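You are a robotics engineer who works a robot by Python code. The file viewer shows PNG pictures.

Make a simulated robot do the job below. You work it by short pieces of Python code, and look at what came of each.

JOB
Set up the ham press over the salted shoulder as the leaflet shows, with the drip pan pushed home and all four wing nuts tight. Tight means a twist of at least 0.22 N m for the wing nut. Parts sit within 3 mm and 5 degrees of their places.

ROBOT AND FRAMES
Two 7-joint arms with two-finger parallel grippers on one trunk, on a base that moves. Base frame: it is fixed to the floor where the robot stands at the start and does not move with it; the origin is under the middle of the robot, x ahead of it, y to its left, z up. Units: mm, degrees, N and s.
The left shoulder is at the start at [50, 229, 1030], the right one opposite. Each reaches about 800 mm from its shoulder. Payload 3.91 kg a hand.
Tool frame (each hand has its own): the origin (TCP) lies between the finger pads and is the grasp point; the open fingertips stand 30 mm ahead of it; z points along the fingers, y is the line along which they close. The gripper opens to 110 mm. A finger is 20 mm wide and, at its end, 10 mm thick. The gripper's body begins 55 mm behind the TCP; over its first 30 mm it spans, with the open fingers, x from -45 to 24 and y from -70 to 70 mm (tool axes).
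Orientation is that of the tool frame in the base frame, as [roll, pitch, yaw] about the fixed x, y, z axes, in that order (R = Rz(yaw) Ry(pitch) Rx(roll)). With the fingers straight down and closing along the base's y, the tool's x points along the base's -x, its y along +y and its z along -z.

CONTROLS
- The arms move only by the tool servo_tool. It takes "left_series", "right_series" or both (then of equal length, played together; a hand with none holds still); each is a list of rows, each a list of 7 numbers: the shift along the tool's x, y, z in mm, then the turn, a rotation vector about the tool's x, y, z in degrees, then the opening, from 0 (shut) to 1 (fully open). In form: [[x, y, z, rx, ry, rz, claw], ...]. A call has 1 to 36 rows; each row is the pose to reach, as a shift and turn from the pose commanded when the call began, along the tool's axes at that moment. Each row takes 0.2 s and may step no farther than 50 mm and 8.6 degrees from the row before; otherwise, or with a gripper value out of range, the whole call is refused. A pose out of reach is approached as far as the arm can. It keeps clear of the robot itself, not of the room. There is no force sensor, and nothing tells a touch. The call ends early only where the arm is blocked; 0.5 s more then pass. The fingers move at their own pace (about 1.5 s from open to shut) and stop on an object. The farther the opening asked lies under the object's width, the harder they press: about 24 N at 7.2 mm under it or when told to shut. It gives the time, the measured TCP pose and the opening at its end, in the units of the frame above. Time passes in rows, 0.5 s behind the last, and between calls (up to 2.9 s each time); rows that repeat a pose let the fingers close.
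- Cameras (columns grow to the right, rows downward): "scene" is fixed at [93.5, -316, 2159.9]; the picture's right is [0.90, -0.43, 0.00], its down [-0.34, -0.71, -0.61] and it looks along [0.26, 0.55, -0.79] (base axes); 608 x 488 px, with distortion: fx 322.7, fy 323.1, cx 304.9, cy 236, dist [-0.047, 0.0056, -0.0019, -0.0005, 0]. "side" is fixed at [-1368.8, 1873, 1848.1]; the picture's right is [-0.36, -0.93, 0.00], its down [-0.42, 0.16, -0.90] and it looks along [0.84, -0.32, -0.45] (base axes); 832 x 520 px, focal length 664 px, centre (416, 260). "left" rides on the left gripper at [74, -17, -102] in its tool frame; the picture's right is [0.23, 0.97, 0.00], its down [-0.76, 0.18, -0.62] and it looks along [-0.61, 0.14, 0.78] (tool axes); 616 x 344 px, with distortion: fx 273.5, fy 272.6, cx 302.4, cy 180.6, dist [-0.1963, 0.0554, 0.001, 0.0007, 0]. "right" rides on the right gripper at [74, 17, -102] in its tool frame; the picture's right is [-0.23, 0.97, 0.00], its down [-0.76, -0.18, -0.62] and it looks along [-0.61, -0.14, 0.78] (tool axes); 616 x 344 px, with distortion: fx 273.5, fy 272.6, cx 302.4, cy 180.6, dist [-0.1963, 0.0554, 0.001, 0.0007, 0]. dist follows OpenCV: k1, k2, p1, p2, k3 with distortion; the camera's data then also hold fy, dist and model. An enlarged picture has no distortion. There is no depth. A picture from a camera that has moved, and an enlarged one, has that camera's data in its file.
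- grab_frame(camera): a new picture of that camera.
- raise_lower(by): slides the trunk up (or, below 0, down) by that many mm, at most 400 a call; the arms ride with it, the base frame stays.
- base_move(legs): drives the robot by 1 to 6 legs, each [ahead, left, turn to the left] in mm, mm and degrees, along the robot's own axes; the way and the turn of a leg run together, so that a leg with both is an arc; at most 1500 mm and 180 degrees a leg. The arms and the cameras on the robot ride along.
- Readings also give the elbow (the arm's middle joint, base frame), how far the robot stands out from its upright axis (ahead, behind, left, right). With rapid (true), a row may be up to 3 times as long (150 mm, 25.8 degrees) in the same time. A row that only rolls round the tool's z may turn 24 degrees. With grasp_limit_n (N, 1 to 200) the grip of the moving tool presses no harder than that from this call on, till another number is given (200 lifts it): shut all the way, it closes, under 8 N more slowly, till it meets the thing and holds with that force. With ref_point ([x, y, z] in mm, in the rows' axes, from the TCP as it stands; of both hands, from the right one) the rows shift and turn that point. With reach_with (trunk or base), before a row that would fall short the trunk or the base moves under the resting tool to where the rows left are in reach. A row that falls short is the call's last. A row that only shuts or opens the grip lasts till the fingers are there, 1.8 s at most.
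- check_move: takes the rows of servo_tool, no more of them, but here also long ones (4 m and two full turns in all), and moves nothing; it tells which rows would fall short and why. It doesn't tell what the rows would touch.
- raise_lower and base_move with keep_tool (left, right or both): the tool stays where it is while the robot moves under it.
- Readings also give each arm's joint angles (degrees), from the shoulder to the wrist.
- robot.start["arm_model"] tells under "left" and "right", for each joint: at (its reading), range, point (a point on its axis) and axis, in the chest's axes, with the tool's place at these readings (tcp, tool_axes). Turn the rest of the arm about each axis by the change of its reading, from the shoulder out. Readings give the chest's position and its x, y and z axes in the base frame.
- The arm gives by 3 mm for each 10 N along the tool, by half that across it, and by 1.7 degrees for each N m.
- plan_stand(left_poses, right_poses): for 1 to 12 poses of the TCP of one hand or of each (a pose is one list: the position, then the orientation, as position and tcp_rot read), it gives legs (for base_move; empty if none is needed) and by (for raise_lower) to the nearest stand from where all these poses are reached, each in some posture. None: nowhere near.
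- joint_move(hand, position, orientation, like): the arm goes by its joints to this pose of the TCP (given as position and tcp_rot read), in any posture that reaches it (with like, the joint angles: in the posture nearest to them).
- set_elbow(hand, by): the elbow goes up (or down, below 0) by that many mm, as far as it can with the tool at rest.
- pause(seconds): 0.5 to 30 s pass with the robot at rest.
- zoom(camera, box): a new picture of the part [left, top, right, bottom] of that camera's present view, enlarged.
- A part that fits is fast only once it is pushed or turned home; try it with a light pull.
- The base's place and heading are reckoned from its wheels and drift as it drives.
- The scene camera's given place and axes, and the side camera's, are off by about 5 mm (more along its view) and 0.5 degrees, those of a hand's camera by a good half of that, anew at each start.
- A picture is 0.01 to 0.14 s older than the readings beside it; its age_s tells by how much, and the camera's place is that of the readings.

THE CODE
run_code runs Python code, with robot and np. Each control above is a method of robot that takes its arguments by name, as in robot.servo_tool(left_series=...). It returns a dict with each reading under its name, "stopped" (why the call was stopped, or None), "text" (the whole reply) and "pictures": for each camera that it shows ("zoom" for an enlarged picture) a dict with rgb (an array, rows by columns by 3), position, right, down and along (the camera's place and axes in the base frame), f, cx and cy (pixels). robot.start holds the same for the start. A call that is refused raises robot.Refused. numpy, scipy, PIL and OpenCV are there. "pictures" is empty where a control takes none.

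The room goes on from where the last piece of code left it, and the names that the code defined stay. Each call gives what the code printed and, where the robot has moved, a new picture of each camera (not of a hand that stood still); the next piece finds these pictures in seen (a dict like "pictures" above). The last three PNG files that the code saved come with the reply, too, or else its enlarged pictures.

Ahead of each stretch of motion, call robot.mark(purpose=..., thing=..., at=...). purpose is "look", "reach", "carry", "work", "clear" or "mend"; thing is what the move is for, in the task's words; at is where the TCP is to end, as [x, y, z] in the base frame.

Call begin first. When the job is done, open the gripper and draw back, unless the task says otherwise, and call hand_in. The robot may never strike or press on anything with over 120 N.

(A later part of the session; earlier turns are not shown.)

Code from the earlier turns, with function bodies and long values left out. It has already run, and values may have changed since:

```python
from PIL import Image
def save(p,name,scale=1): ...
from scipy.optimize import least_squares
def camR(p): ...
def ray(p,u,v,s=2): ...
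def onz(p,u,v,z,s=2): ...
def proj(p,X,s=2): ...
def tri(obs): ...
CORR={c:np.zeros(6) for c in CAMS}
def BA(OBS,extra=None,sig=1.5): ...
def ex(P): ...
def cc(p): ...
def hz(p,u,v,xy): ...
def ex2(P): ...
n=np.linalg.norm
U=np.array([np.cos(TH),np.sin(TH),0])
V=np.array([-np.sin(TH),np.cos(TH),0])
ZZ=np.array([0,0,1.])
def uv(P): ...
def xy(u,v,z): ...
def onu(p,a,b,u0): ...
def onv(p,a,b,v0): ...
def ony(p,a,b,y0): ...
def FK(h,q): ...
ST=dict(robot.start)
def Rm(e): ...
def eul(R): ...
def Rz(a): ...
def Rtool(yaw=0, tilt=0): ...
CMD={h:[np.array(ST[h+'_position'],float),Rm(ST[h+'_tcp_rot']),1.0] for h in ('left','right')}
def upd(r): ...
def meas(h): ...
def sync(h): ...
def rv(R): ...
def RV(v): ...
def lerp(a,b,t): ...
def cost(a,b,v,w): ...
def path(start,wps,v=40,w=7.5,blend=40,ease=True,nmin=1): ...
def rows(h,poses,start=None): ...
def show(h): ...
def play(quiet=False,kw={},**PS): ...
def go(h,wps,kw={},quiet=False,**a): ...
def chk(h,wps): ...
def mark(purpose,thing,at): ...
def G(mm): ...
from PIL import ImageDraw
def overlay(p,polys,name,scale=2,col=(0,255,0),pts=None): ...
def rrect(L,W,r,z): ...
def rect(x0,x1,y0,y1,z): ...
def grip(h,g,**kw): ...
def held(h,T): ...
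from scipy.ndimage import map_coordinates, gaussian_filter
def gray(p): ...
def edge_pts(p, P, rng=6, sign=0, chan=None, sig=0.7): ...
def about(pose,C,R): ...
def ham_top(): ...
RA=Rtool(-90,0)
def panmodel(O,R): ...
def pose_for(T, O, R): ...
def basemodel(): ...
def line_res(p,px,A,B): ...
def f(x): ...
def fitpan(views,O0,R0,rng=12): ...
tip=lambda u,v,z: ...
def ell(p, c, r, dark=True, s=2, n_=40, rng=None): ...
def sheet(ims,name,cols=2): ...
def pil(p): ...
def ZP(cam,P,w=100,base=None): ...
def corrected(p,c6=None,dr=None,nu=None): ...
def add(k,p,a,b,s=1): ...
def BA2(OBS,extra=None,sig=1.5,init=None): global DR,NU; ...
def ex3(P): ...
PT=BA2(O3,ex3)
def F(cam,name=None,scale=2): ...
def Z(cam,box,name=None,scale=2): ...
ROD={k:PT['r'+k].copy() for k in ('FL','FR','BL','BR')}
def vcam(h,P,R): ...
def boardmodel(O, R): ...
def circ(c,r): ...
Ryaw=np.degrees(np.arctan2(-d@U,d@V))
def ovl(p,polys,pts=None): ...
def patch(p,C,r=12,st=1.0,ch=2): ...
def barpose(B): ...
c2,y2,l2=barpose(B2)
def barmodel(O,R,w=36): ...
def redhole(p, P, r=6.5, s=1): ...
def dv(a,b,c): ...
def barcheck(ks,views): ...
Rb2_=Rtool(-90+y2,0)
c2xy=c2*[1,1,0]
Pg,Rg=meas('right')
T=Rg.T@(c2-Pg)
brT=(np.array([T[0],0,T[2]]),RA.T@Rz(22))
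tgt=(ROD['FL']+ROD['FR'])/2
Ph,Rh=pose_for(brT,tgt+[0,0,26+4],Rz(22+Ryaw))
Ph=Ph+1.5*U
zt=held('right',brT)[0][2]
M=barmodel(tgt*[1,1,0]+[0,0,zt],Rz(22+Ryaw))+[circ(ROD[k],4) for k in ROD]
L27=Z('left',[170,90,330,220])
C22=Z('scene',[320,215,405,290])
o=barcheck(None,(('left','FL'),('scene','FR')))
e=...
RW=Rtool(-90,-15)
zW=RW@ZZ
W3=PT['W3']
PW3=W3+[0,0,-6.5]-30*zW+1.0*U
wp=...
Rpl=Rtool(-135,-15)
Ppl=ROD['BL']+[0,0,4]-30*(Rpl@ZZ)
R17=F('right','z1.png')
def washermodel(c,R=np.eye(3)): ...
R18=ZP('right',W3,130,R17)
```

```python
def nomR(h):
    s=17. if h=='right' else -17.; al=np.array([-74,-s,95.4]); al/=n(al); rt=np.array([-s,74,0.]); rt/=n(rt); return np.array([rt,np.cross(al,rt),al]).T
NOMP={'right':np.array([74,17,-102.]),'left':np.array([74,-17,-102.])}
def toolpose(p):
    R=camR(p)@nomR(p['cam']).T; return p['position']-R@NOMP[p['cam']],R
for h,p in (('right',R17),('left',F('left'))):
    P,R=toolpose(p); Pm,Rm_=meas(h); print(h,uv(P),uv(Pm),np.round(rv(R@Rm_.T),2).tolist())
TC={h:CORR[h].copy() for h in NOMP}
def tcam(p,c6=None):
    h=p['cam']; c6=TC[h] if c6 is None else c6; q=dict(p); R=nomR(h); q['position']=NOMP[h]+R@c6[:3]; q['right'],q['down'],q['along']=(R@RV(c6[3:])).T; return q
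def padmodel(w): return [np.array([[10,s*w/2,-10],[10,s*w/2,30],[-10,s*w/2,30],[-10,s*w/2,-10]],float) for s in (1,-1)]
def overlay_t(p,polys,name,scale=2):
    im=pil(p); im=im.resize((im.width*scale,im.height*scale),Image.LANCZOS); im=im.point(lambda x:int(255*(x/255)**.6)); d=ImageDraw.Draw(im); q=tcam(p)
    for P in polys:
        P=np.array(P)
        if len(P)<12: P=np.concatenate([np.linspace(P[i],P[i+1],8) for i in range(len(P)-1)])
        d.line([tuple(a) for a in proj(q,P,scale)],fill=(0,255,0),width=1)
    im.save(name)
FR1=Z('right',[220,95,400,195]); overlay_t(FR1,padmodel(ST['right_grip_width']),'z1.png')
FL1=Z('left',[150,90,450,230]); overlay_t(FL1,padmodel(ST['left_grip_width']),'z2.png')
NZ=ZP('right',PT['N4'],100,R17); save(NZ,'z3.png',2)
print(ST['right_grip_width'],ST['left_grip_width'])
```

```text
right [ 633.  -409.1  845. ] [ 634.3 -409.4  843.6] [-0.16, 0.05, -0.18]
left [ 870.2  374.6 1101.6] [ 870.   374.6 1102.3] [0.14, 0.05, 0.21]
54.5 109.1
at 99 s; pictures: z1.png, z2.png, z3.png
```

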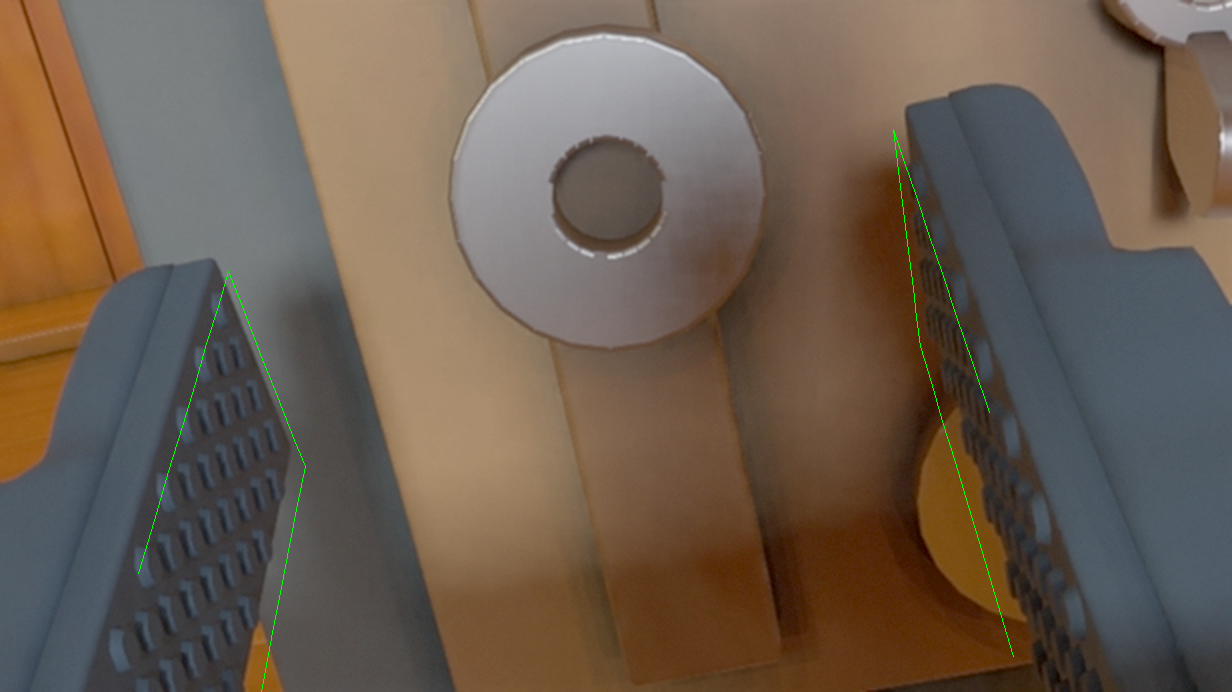

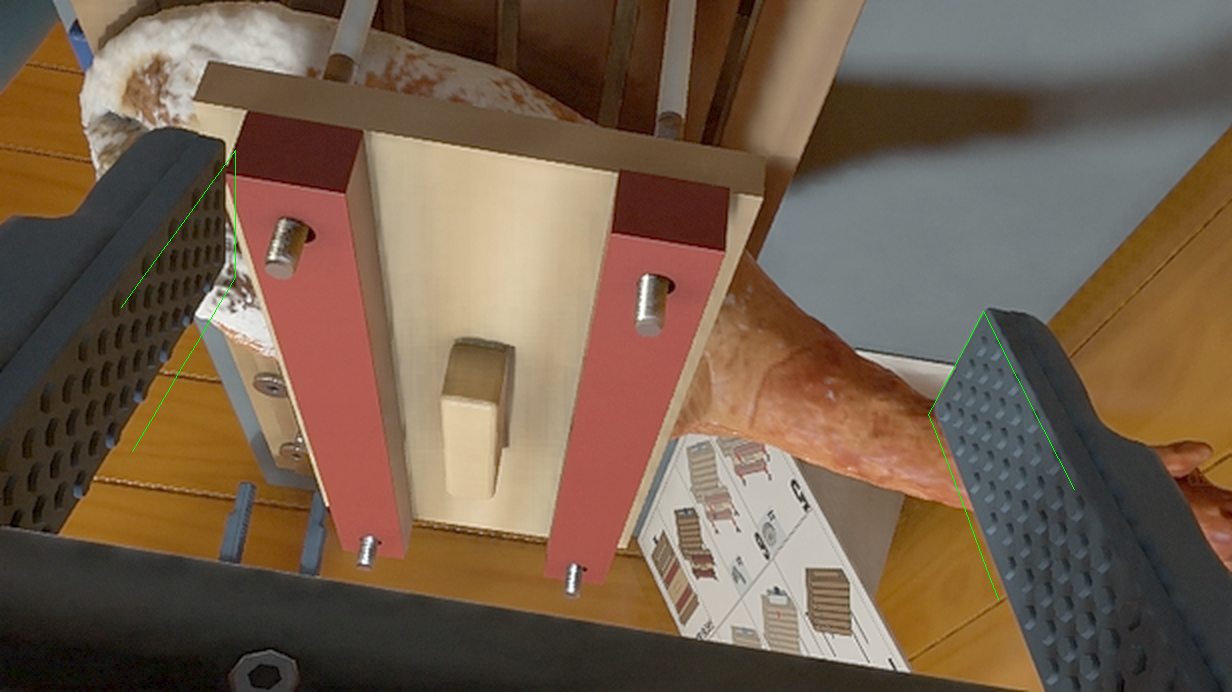

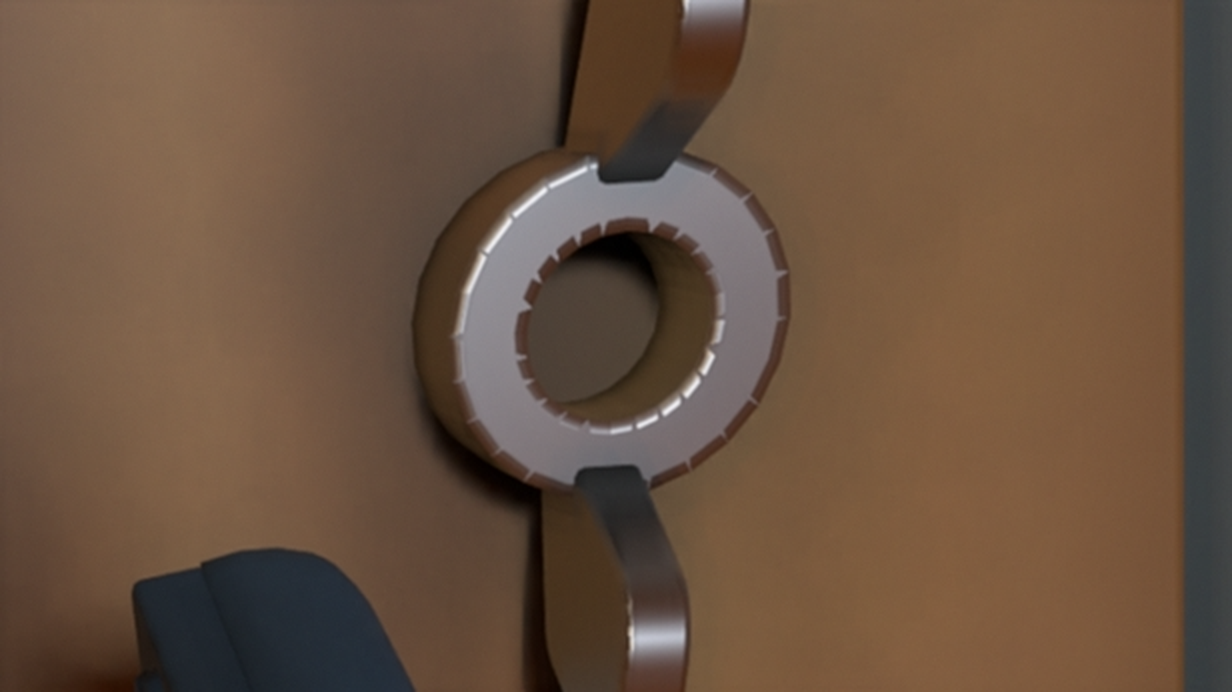

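```python
FO={'right':(FR1,54.5,[((10,1),(906,105)),((10,-1),(214,259)),((-10,-1),(293,455))]),'left':(FL1,109.1,[((10,-1),(224,141)),((-10,-1),(226,264)),((10,1),(986,308)),((-10,1),(934,412))])}
for h,(p,w,ob) in FO.items():
    def f(x):
        q=tcam(p,x[:6]); r=[(proj(q,[a*(1+x[7]/10),s*(w/2+x[6]),30])-np.array(px))/2 for (a,s),px in ob]
        return np.concatenate(r+[(x[:6]-CORR[h])/[1,1,1,.15,.15,.15],[(x[6]-1)/.3,x[7]/.3]])
    s=least_squares(f,np.r_[CORR[h],1,0]); TC[h]=s.x[:6]; print(h,np.round(s.x,2).tolist(),np.round(CORR[h],2).tolist(),np.round(s.fun[:8]*2,1))
def wc(p):
    # camera in the odometry frame with the finger-based mount
    return corrected(p,TC[p['cam']])
def ring(p,q,C,N,r,rng=1.2,sign=0,mask=None,it=3,na=48):
    # fit the centre of a circle (radius r, normal N) by its edge; the centre stays in its plane
    C=np.array(C,float); N=np.array(N,float); a=np.cross(N,[1,0.3,0]); a/=n(a); b=np.cross(N,a); g=gaussian_filter(gray(p),1.0); rr=r
    for _ in range(it):
        pts=[];W=[]
        for t in np.linspace(0,2*np.pi,na,endpoint=False):
            d=np.cos(t)*a+np.sin(t)*b
            if mask is not None and not mask(d): continue
            s=np.arange(rr-rng,rr+rng,.04); x=proj(q,C+s[:,None]*d,1); pr=map_coordinates(g,[x[:,1]-.5,x[:,0]-.5],order=1,mode='nearest'); dd=np.gradient(pr); dd=np.abs(dd) if sign==0 else dd*sign
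            k=np.argmax(dd); pts.append(s[k]*np.array([np.cos(t),np.sin(t)]))
        pts=np.array(pts); s=least_squares(lambda x:np.r_[n(pts-x[:2],axis=1)-x[2],(x[2]-r)*1.0],[0,0,rr],loss='cauchy',f_scale=.12)
        C=C+s.x[0]*a+s.x[1]*b; rr=s.x[2]; rng=max(.5,rng*.6)
    return C,rr,np.median(np.abs(s.fun))
q=wc(R18); W=onz(q,628,316,781.3); print(uv(W)); W,rr,res=ring(R18,q,W,ZZ,16); print(uv(W),rr,res)
Pt,Rt=toolpose(R18); print('washer from TCP',uv(W-Pt),'wanted',uv(W3+[0,0,0]-(PW3-U)))
```

```text
right [-1.15, 1.1, 1.63, -0.39, -0.13, 0.25, 1.05, 0.07] [-1.25, -0.07, 1.28, -0.33, -0.1, 0.12] [ 0.3  1.9 -0.1 -1.8 -0.2  0.2  0.2  2.3]
left [1.7, -1.32, -1.73, -0.05, 0.36, -0.53, 1.05, -0.18] [1.33, -2.25, -1.94, -0.02, 0.33, -0.37] [ 0.7  0.1 -0.9  2.6  1.3  0.2 -0.9 -2.5]
[ 634.5 -401.1  781.3]
[ 634.4 -401.   781.3] 15.600212128320104 0.027010843442843324
washer from TCP [  1.4   8.  -63.7] wanted [ -0.    7.8 -22.5]
at 99 s; pictures: none, as the robot has not moved
```

```python
go('right',[(CMD['right'][0]+dv(1.4,0.2,-41.2),RW,G(48))],v=18)
grip('right',0)
def inhand_washer(h,zt_guess,N,guess):
    b=F(h); q=tcam(b); c=proj(q,guess,1); p=Z(h,[c[0]-65,c[1]-36.5,c[0]+65,c[1]+36.5]); q=tcam(p)
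    C,rr,res=ring(p,q,guess,N,15.6,rng=2.5,mask=lambda d:abs(d[1])<.8)
    C,rr,res=ring(p,q,C,N,15.6,rng=1.0,mask=lambda d:abs(d[1])<.8)
    return p,C,rr,res
Nw=RW.T@ZZ; g0=RW.T@(dv(0,7.8,-22.5))
pw,Cw,rr,res=inhand_washer('right',None,Nw,g0); print(g0,Cw,rr,res)
overlay_t(pw,washermodel(Cw,RW.T)[1:2]+[Cw+circ([0,0,0],15.6)@RW]+padmodel(ST['right_grip_width']),'z1.png')
Ppl=ROD['BL']+[0,0,7+10]-Rpl@Cw
mark('carry','washer',Ppl-[0,0,27])
wp=[(CMD['right'][0]+[0,0,120],RW,0),(xy(700,-220,1045),Rtool(-102,-15),0),(Ppl+dv(-25,-45,22),Rpl,0),(Ppl,Rpl,0)]
go('right',wp,v=40,blend=60)
R19=F('right'); R20=ZP('right',ROD['BL']+[0,0,8],130,R19); overlay(R20,[circ(ROD['BL'],4),circ(ROD['BL']-[0,0,17],6)],'z2.png')
L31=ZP('left',ROD['BL']+[0,0,5],100); overlay(L31,[circ(ROD['BL'],4),circ(ROD['BL']+[0,0,17],16),circ(ROD['BL']+[0,0,10],16)],'z3.png')
```

```text
right uv [ 636.4 -409.2  804.2] err [ 1.   0.7 -0.5] rot err [-0.15, -0.16, -0.43] grip 48.4 q [  68.2   79.3 -112.4   95.   -79.7   45.8  -92.4] elbow [ 418.2 -480.8 1196.4] chest z 1230.7 t 100.1
right uv [ 636.3 -408.6  804.3] err [ 0.8  1.3 -0.4] rot err [-0.15, -0.16, -0.33] grip 30.9 q [  68.2   79.2 -112.3   95.1  -79.8   45.8  -92.3] elbow [ 418.2 -480.8 1196.4] chest z 1230.7 t 100.8
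[ 1.7 -0.  23.8] [ 1.4 -0.  23.7] 15.511539527601398 0.06012942203793337
right uv [ 882.8  209.  1021.6] err [-0.2  1.4 -1.7] rot err [-0.04, -0.09, -0.13] grip 30.9 q [ 90.8 -21.9 -96.6  51.2 -90.2  70.9  19.9] elbow [ 698.4  -84.9 1228.4] chest z 1227.2 t 105.6
at 106 s; pictures: scene, right, side, z1.png, z2.png, z3.png
```

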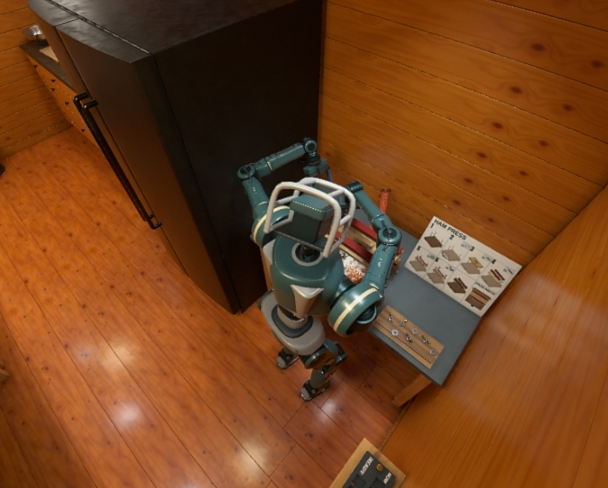

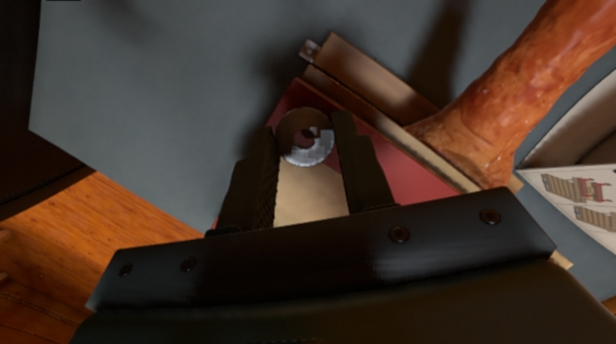

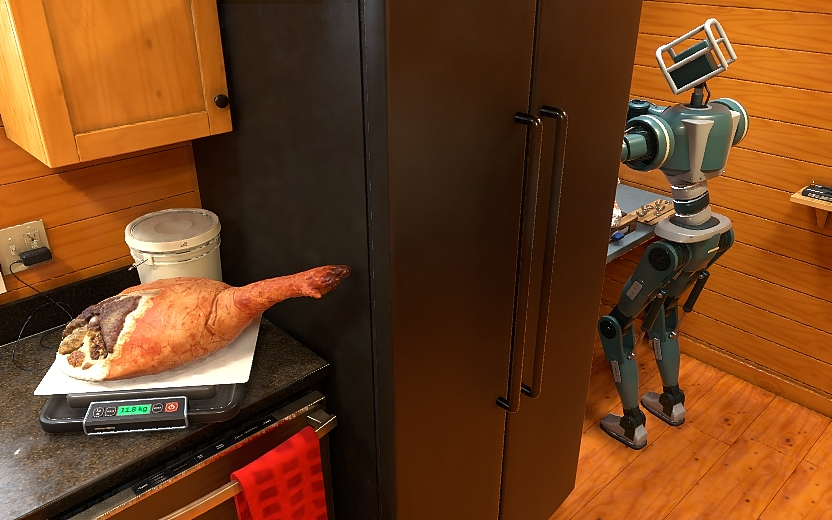

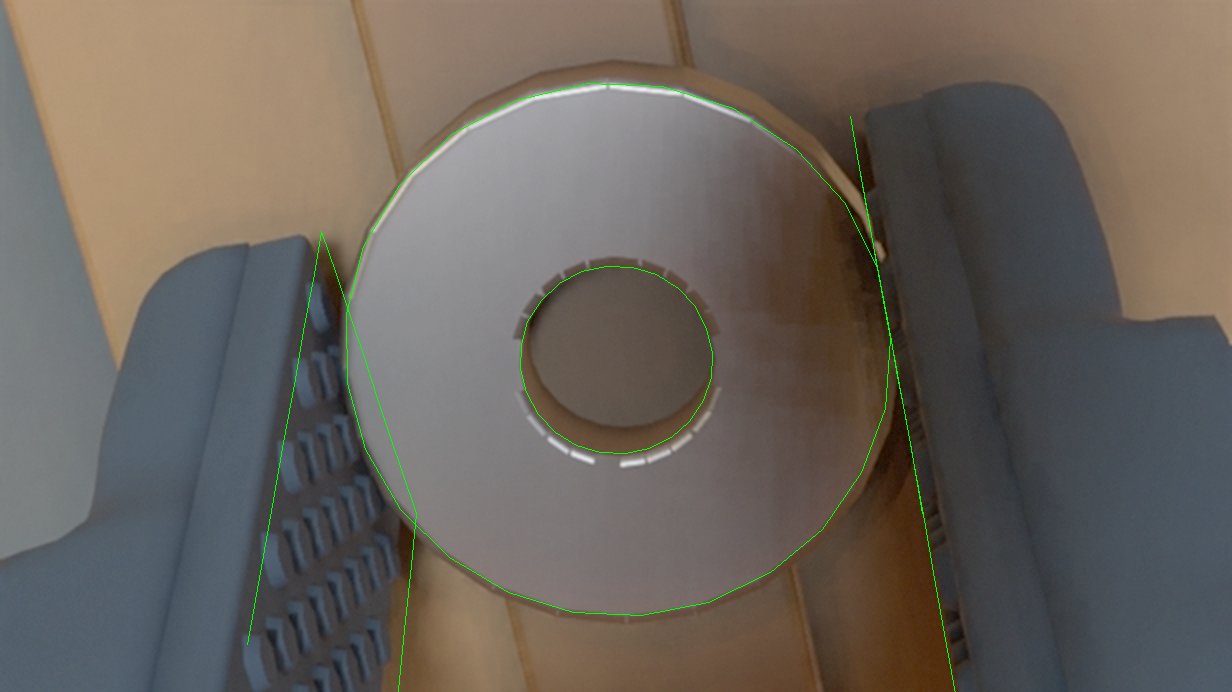

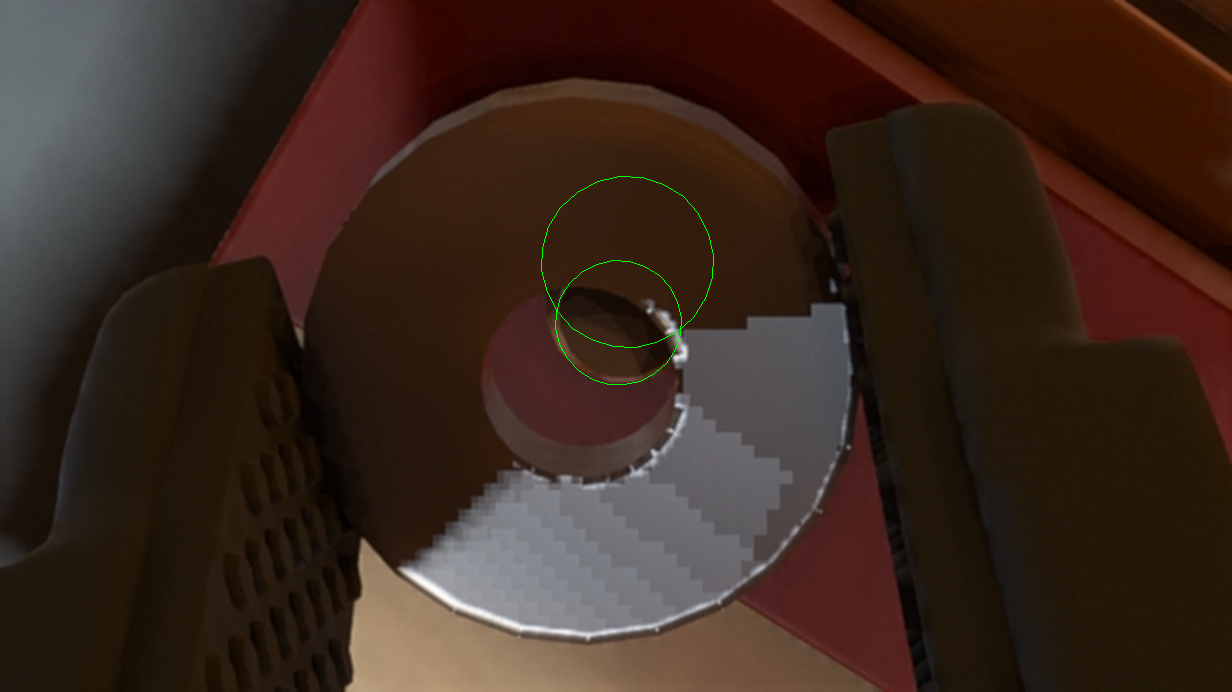

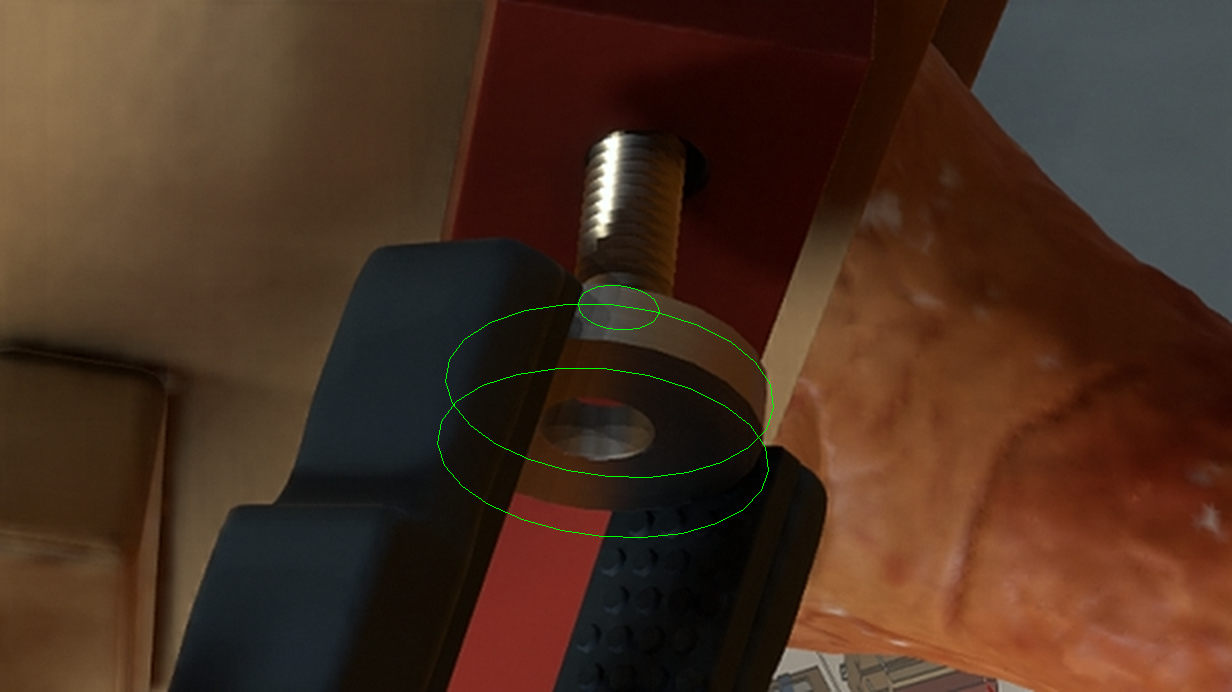

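```python
X,res=tri([(cc(R20),582,383),(cc(L31),598,428)]); print(uv(X-ROD['BL']),res)
print('rod seen',uv(onz(cc(R20),618,318,983.9)-ROD['BL']))
e=uv(X-ROD['BL'])
go('right',[(CMD['right'][0]+dv(-e[0],-e[1],-(e[2]-6-2.5)),Rpl,0)],nmin=2)
R20=ZP('right',ROD['BL']+[0,0,8],100); overlay(R20,[circ(ROD['BL'],4),circ(ROD['BL']+[0,0,8.5],5.5)],'z2.png')
L31=ZP('left',ROD['BL']+[0,0,5],100); overlay(L31,[circ(ROD['BL'],4),circ(ROD['BL']+[0,0,8.5],5.5),circ(ROD['BL']+[0,0,8.5],16),circ(ROD['BL']-[0,0,17],5)],'z3.png')
```

```text
[-0.8  1.4 14.7] [0.1, 0.1]
rod seen [0.3 0.2 0.1]
right uv [ 885.   207.5 1016.6] err [ 1.2  1.3 -0.5] rot err [-0.0, -0.0, 0.0] grip 30.9 q [ 90.3 -21.7 -96.9  51.  -90.4  70.4  19.5] elbow [ 698.6  -87.7 1229.8] chest z 1227.2 t 106.3
at 106 s; pictures: scene, right, side, z2.png, z3.png
```

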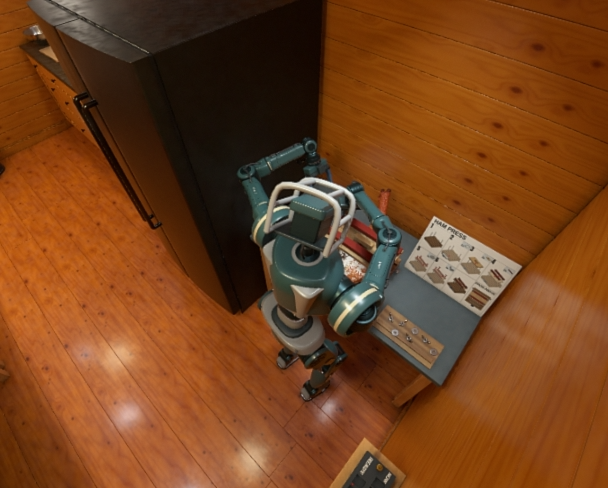

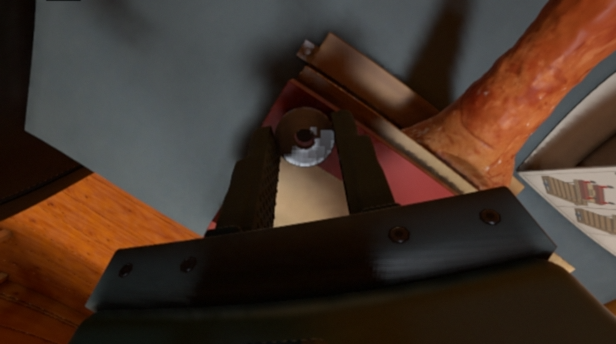

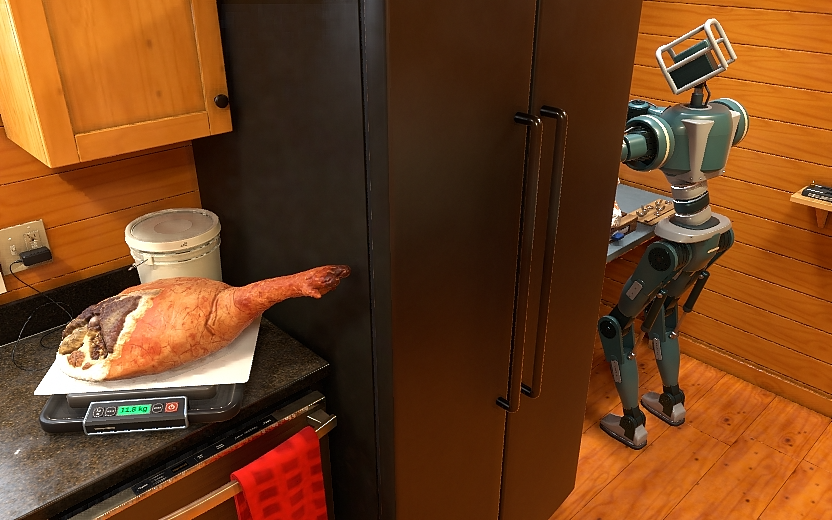

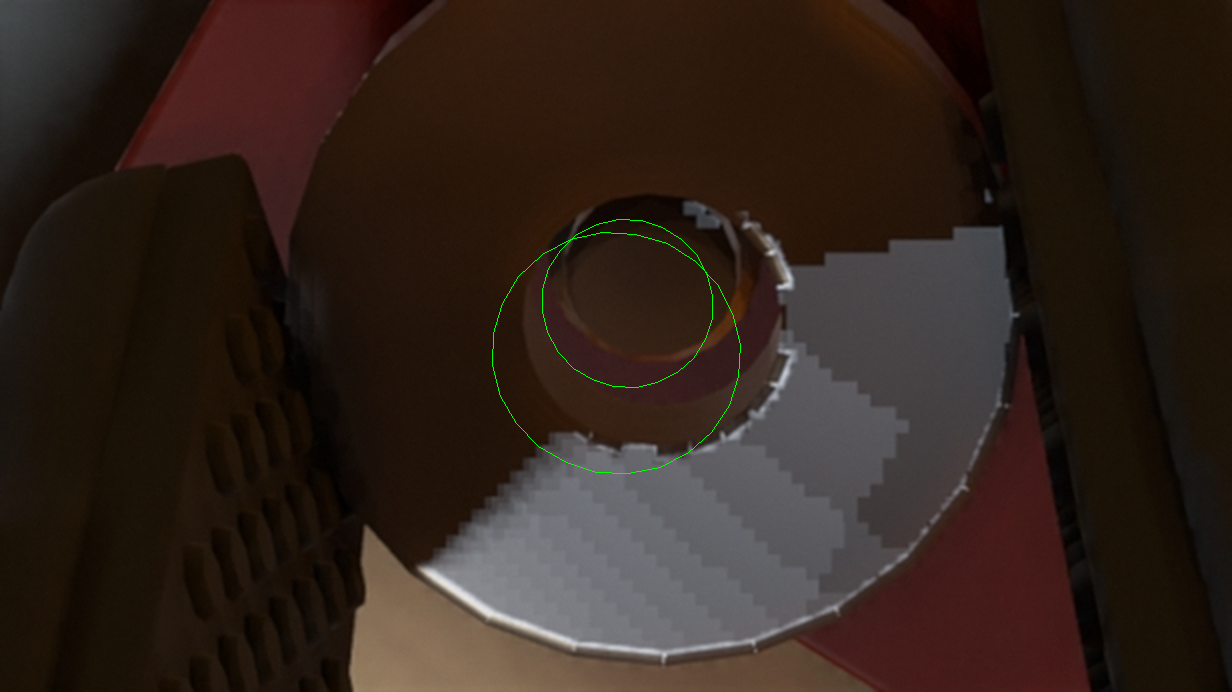

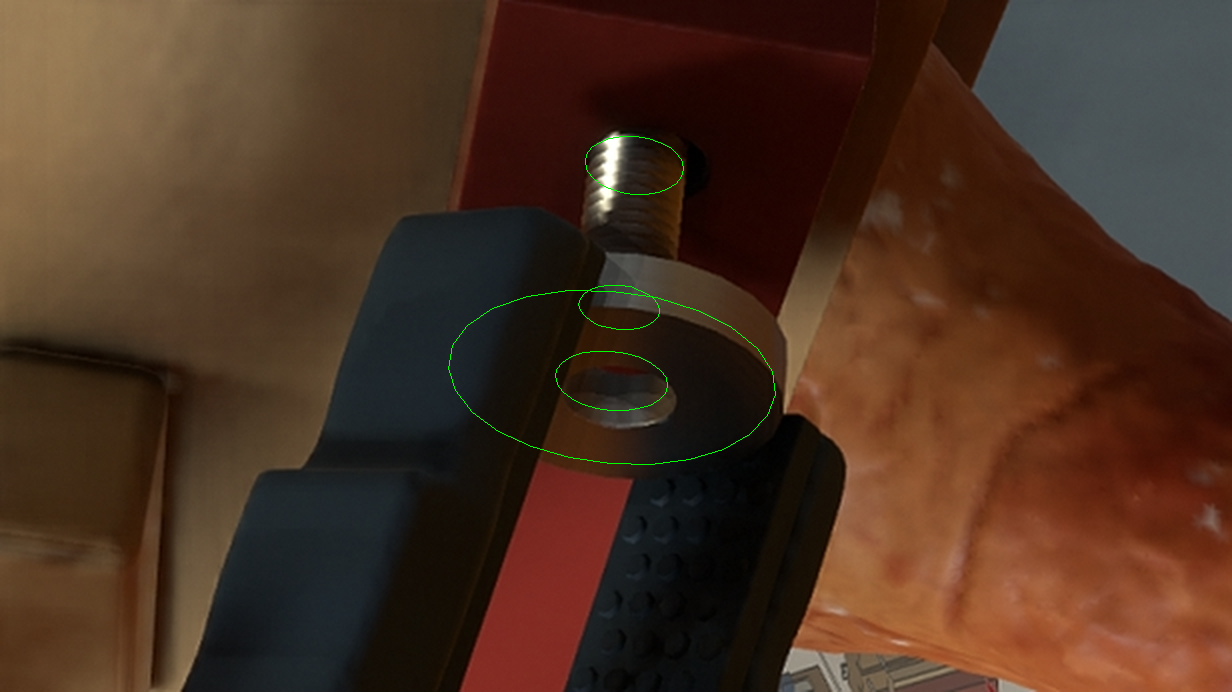

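```python
def rel(k,views):
    obs=[]
    for p,rodpx,px in views:
        q=cc(p)
        if rodpx is not None:
            o,d=ray(q,*rodpx); w=ROD[k]-o; q['position']=o+(w-d*(w@d))
        obs.append((q,*px))
    X,res=tri(obs); e=uv(X-ROD[k]); print('offset',np.round(e,2).tolist(),res); return e
e=rel('BL',[(R20,(652,272),(655,325)),(L31,None,(622,397))])
P=CMD['right'][0]+dv(-e[0],-e[1],0)*0.8; h=e[2]-6
play(right=[[P-[0,0,h*.5],Rpl,0],[P-[0,0,h+1],Rpl,0],[P-[0,0,h+4],Rpl,0]])
R20=ZP('right',ROD['BL']+[0,0,4],100); save(R20,'z2.png',2)
L31=ZP('left',ROD['BL']+[0,0,5],100); overlay(L31,[circ(ROD['BL'],4),circ(ROD['BL']+[0,0,2],16),circ(ROD['BL']-[0,0,17],5)],'z3.png')
```

```text
offset [0.9, -0.32, 10.04] [0.3, 0.3]
right uv [ 883.6  207.1 1009.5] err [0.6 0.6 0.5] rot err [0.28, -0.12, -0.1] grip 30.9 q [ 89.6 -21.3 -97.5  51.9 -91.   69.6  20.2] elbow [ 697.8  -90.8 1223.7] chest z 1227.2 t 107.2
at 107 s; pictures: scene, right, side, z2.png, z3.png
```

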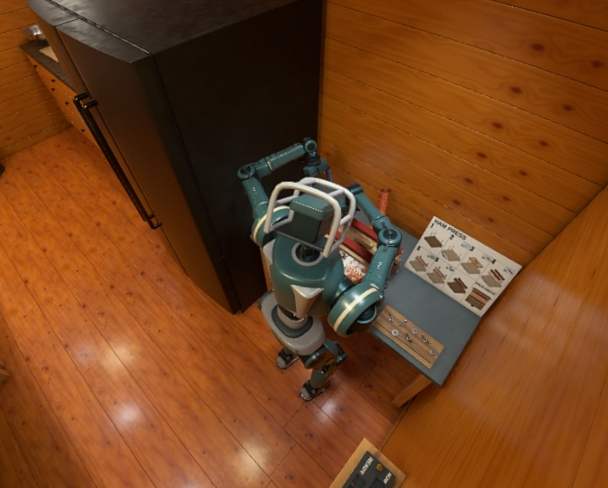

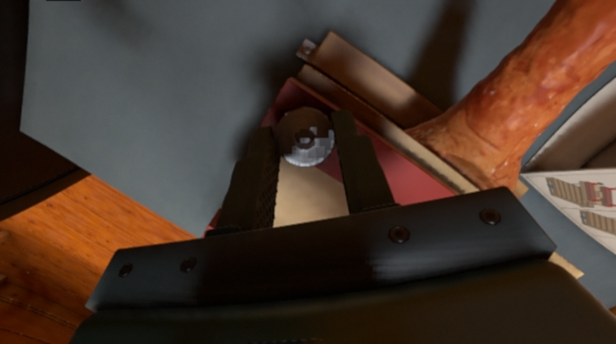

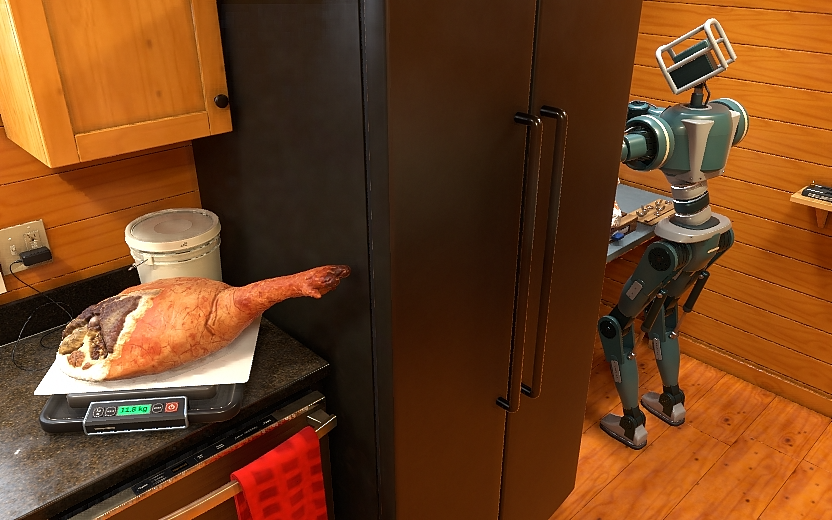

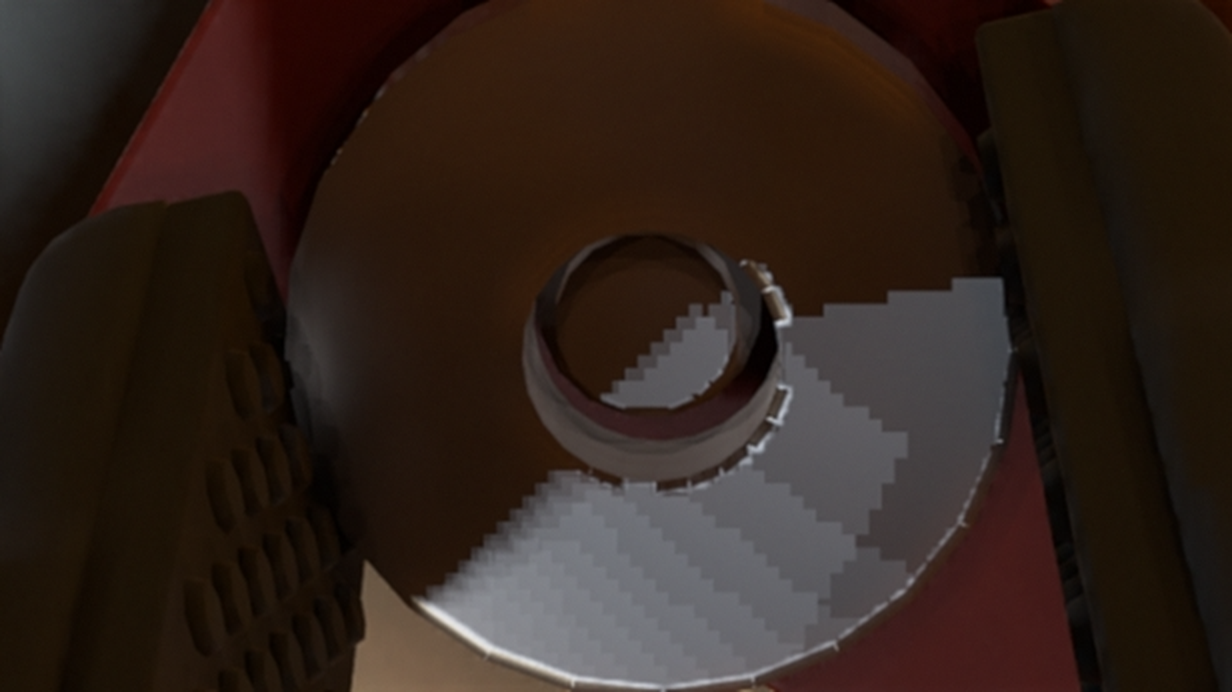

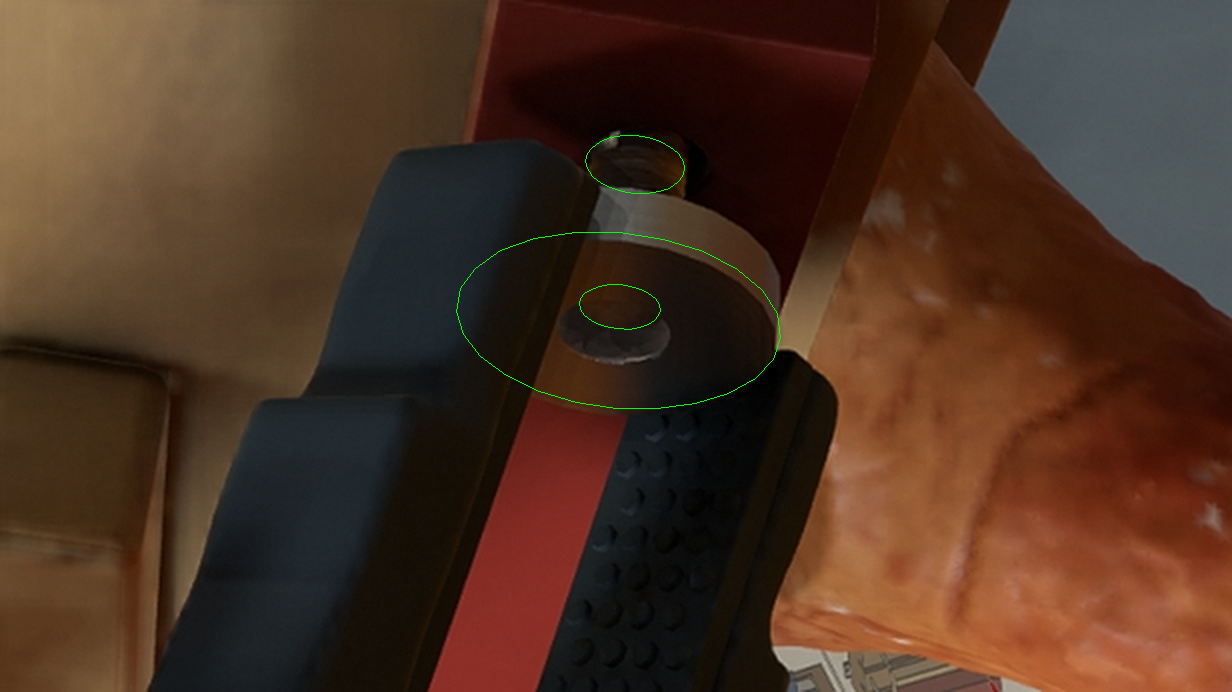

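```python
go('right',[(CMD['right'][0]-[0,0,9.5],Rpl,0)],v=5,ease=False)
mark('clear','washer',CMD['right'][0]+[0,0,50])
grip('right',G(44))
W1=PT['W1']+dv(1,1,0); RW=Rtool(-78,-15); zW=RW@ZZ; PW=W1+[0,0,-6.5]-30*zW
mark('reach','second washer',PW)
wp=[(CMD['right'][0]+[0,0,55],Rpl,G(44)),(xy(690,-190,1045),Rtool(-95,-15),G(44)),(PW+[0,0,130],RW,G(44)),(PW+[0,0,45],RW,G(44))]
go('right',wp,v=42,blend=45)
L32=ZP('left',ROD['BL']-[0,0,8],100); overlay(L32,[circ(ROD['BL'],4),circ(ROD['BL']-[0,0,11],16),circ(ROD['BL']-[0,0,17],16)],'z3.png')
R21=F('right','z1.png'); R22=ZP('right',W1,130,R21)
q=wc(R22); W,rr,res=ring(R22,q,W1,ZZ,15.6,rng=3.5); W,rr,res=ring(R22,q,W,ZZ,15.6); Pt,Rt=toolpose(R22); print(uv(W),rr,res,'move',uv((W-Pt)-(W1-PW)))
im=pil(R22).resize((1232,692)); ImageDraw.Draw(im).line([tuple(a) for a in proj(q,circ(W,15.6))],fill=(0,255,0)); im.save('z2.png')
```

```text
right uv [885.8 206.9 999.1] err [ 2.8  0.5 -0.4] rot err [0.05, -0.13, 0.07] grip 30.9 q [ 88.6 -21.7 -98.2  51.  -91.4  68.9  19.8] elbow [ 699.3  -84.6 1215.8] chest z 1227.2 t 107.9
right uv [885.7 206.9 999.1] err [ 2.6  0.4 -0.4] rot err [0.02, -0.22, 0.05] grip 43.9 q [ 88.6 -21.7 -98.2  51.1 -91.4  68.9  19.9] elbow [ 699.3  -84.6 1215.8] chest z 1227.2 t 108.5
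right uv [ 637.  -280.3  846.1] err [ 0.3 -1.2 -2.7] rot err [0.25, 0.17, -0.2] grip 43.9 q [  71.3   75.1 -110.7  116.6  -97.7   52.3  -71. ] elbow [ 441.8 -478.  1193.5] chest z 1230.6 t 112.8
[ 636.  -271.8  781.3] 15.539955359493911 0.02111375350042799 move [  0.7   1.2 -42.7]
at 113 s; pictures: scene, right, side, z3.png, z1.png, z2.png
```

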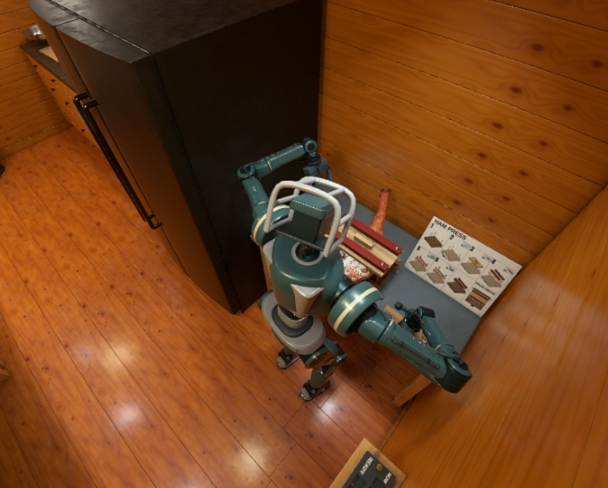

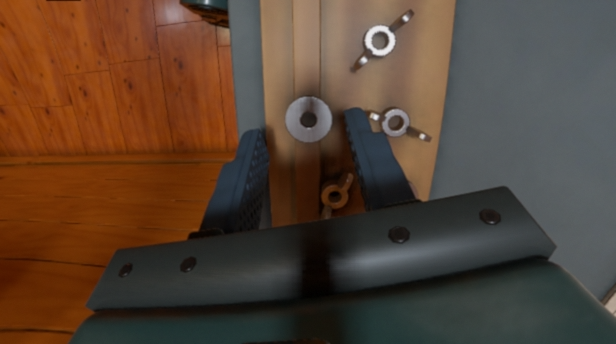

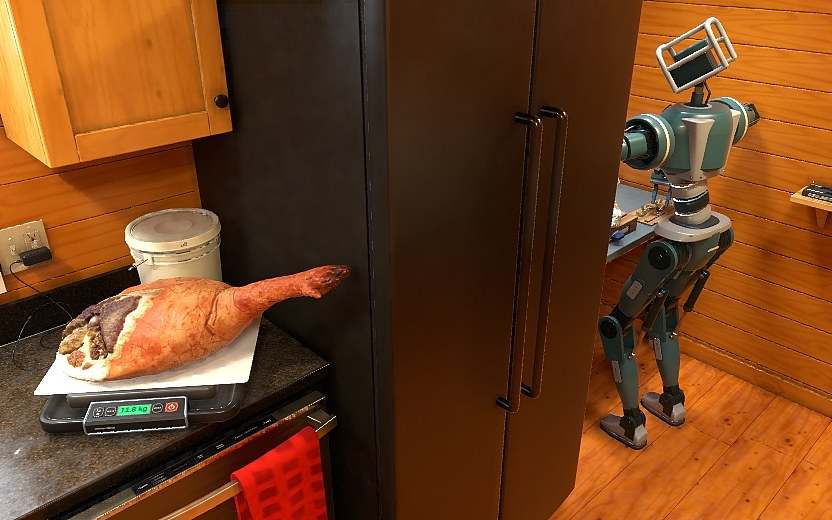

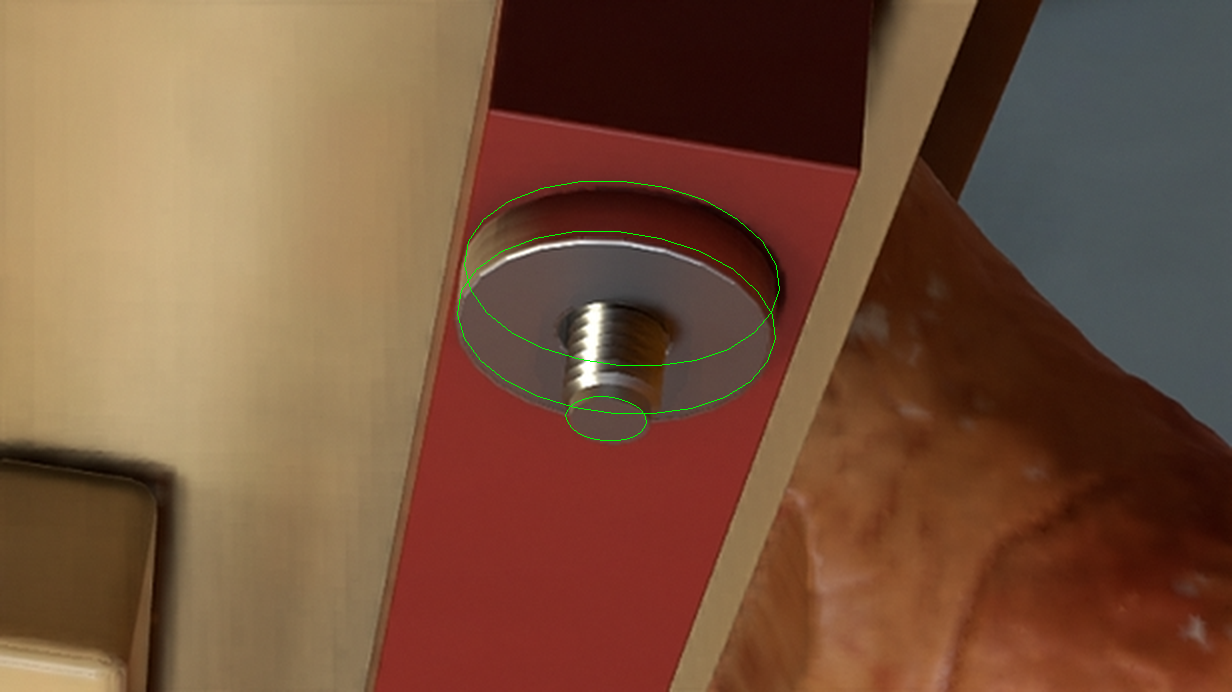

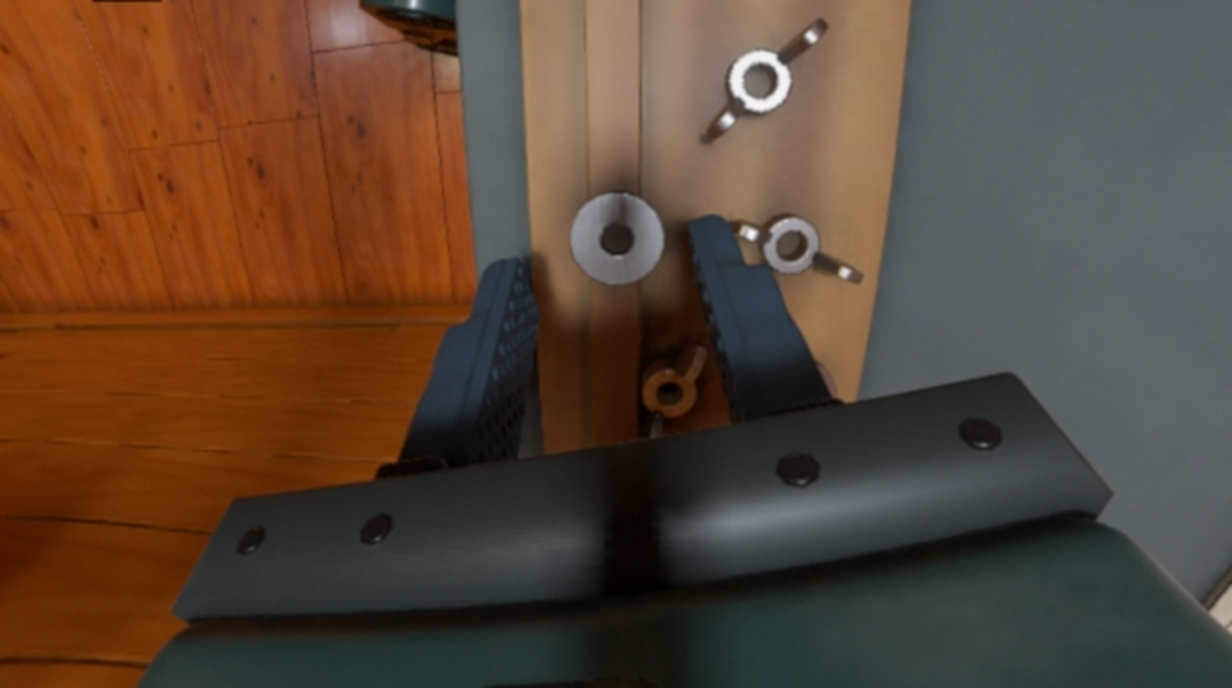

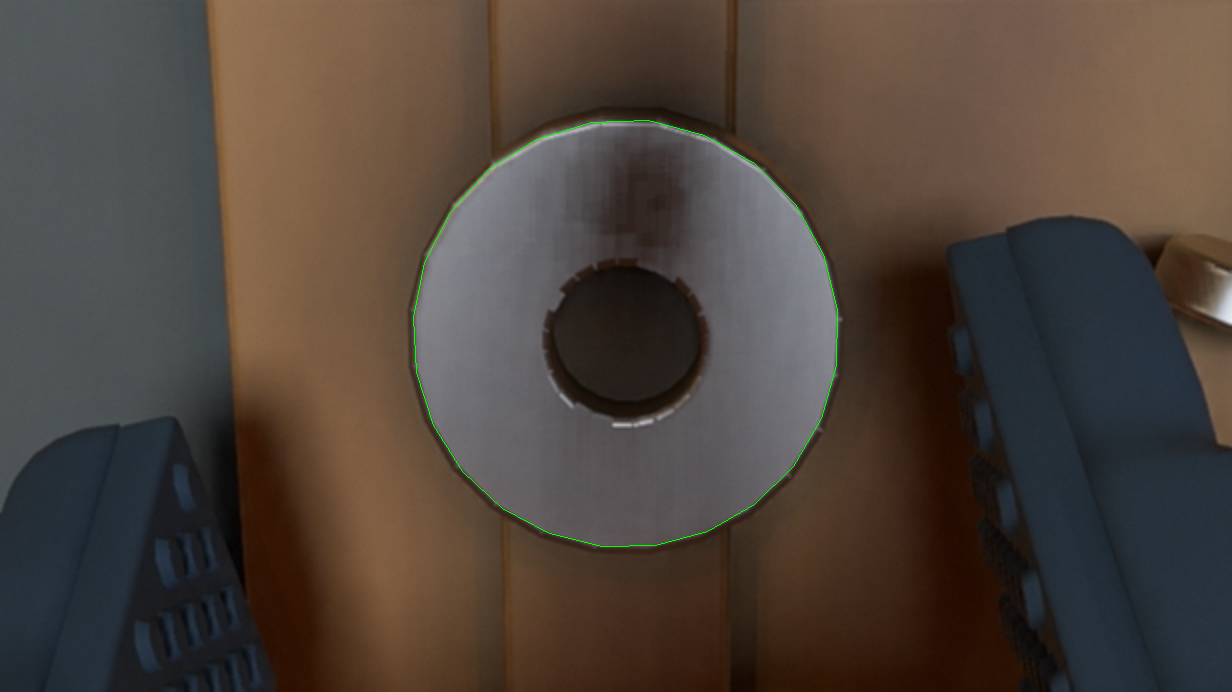

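```python
q=wc(R21)
NP={}
for k,(c,a,b) in {'N1':((759,81),(826,22),(708,137)),'N2':((791,244),(861,278),(734,228)),'N3':((669,392),(703,348),None)}.items():
    C=onz(q,*c,778); A=onz(q,*a,786); B=onz(q,*b,786) if b else None
    d=A-(B if b else C); NP[k]=np.degrees(np.arctan2(d@V,d@U)); print(k,uv(C),uv(A),None if B is None else uv(B),n(d[:2]),NP[k])
q=wc(R17); A=onz(q,801,97,786); B=onz(q,797,250,786); d=A-B; NP['N4']=np.degrees(np.arctan2(d@V,d@U)); print('N4',uv(A),uv(B),n(d),NP['N4'])
NZ1=ZP('right',PT['N1'],130,R21); save(NZ1,'z1.png',2)
print('far finger outer face at u',uv(W+31*(RW@[0,1,0])))
```

```text
N1 [ 681.5 -220.4  778. ] [ 699.6 -202.8  786. ] [ 664.7 -238.2  786. ] 49.65636228915961 45.42897850782995
N2 [ 695.5 -273.5  778. ] [ 718.9 -282.9  786. ] [ 674.1 -266.8  786. ] 47.56935582319143 -19.731516386061564
N3 [ 654.9 -330.6  778. ] [ 665.8 -309.1  786. ] None 24.19413824645313 63.10013063290411
N4 [ 699.  -367.3  786. ] [ 691.3 -414.7  786. ] 48.02187379944528 80.79443498182864
far finger outer face at u [ 666.3 -265.3  781.3]
at 113 s; pictures: z1.png
```

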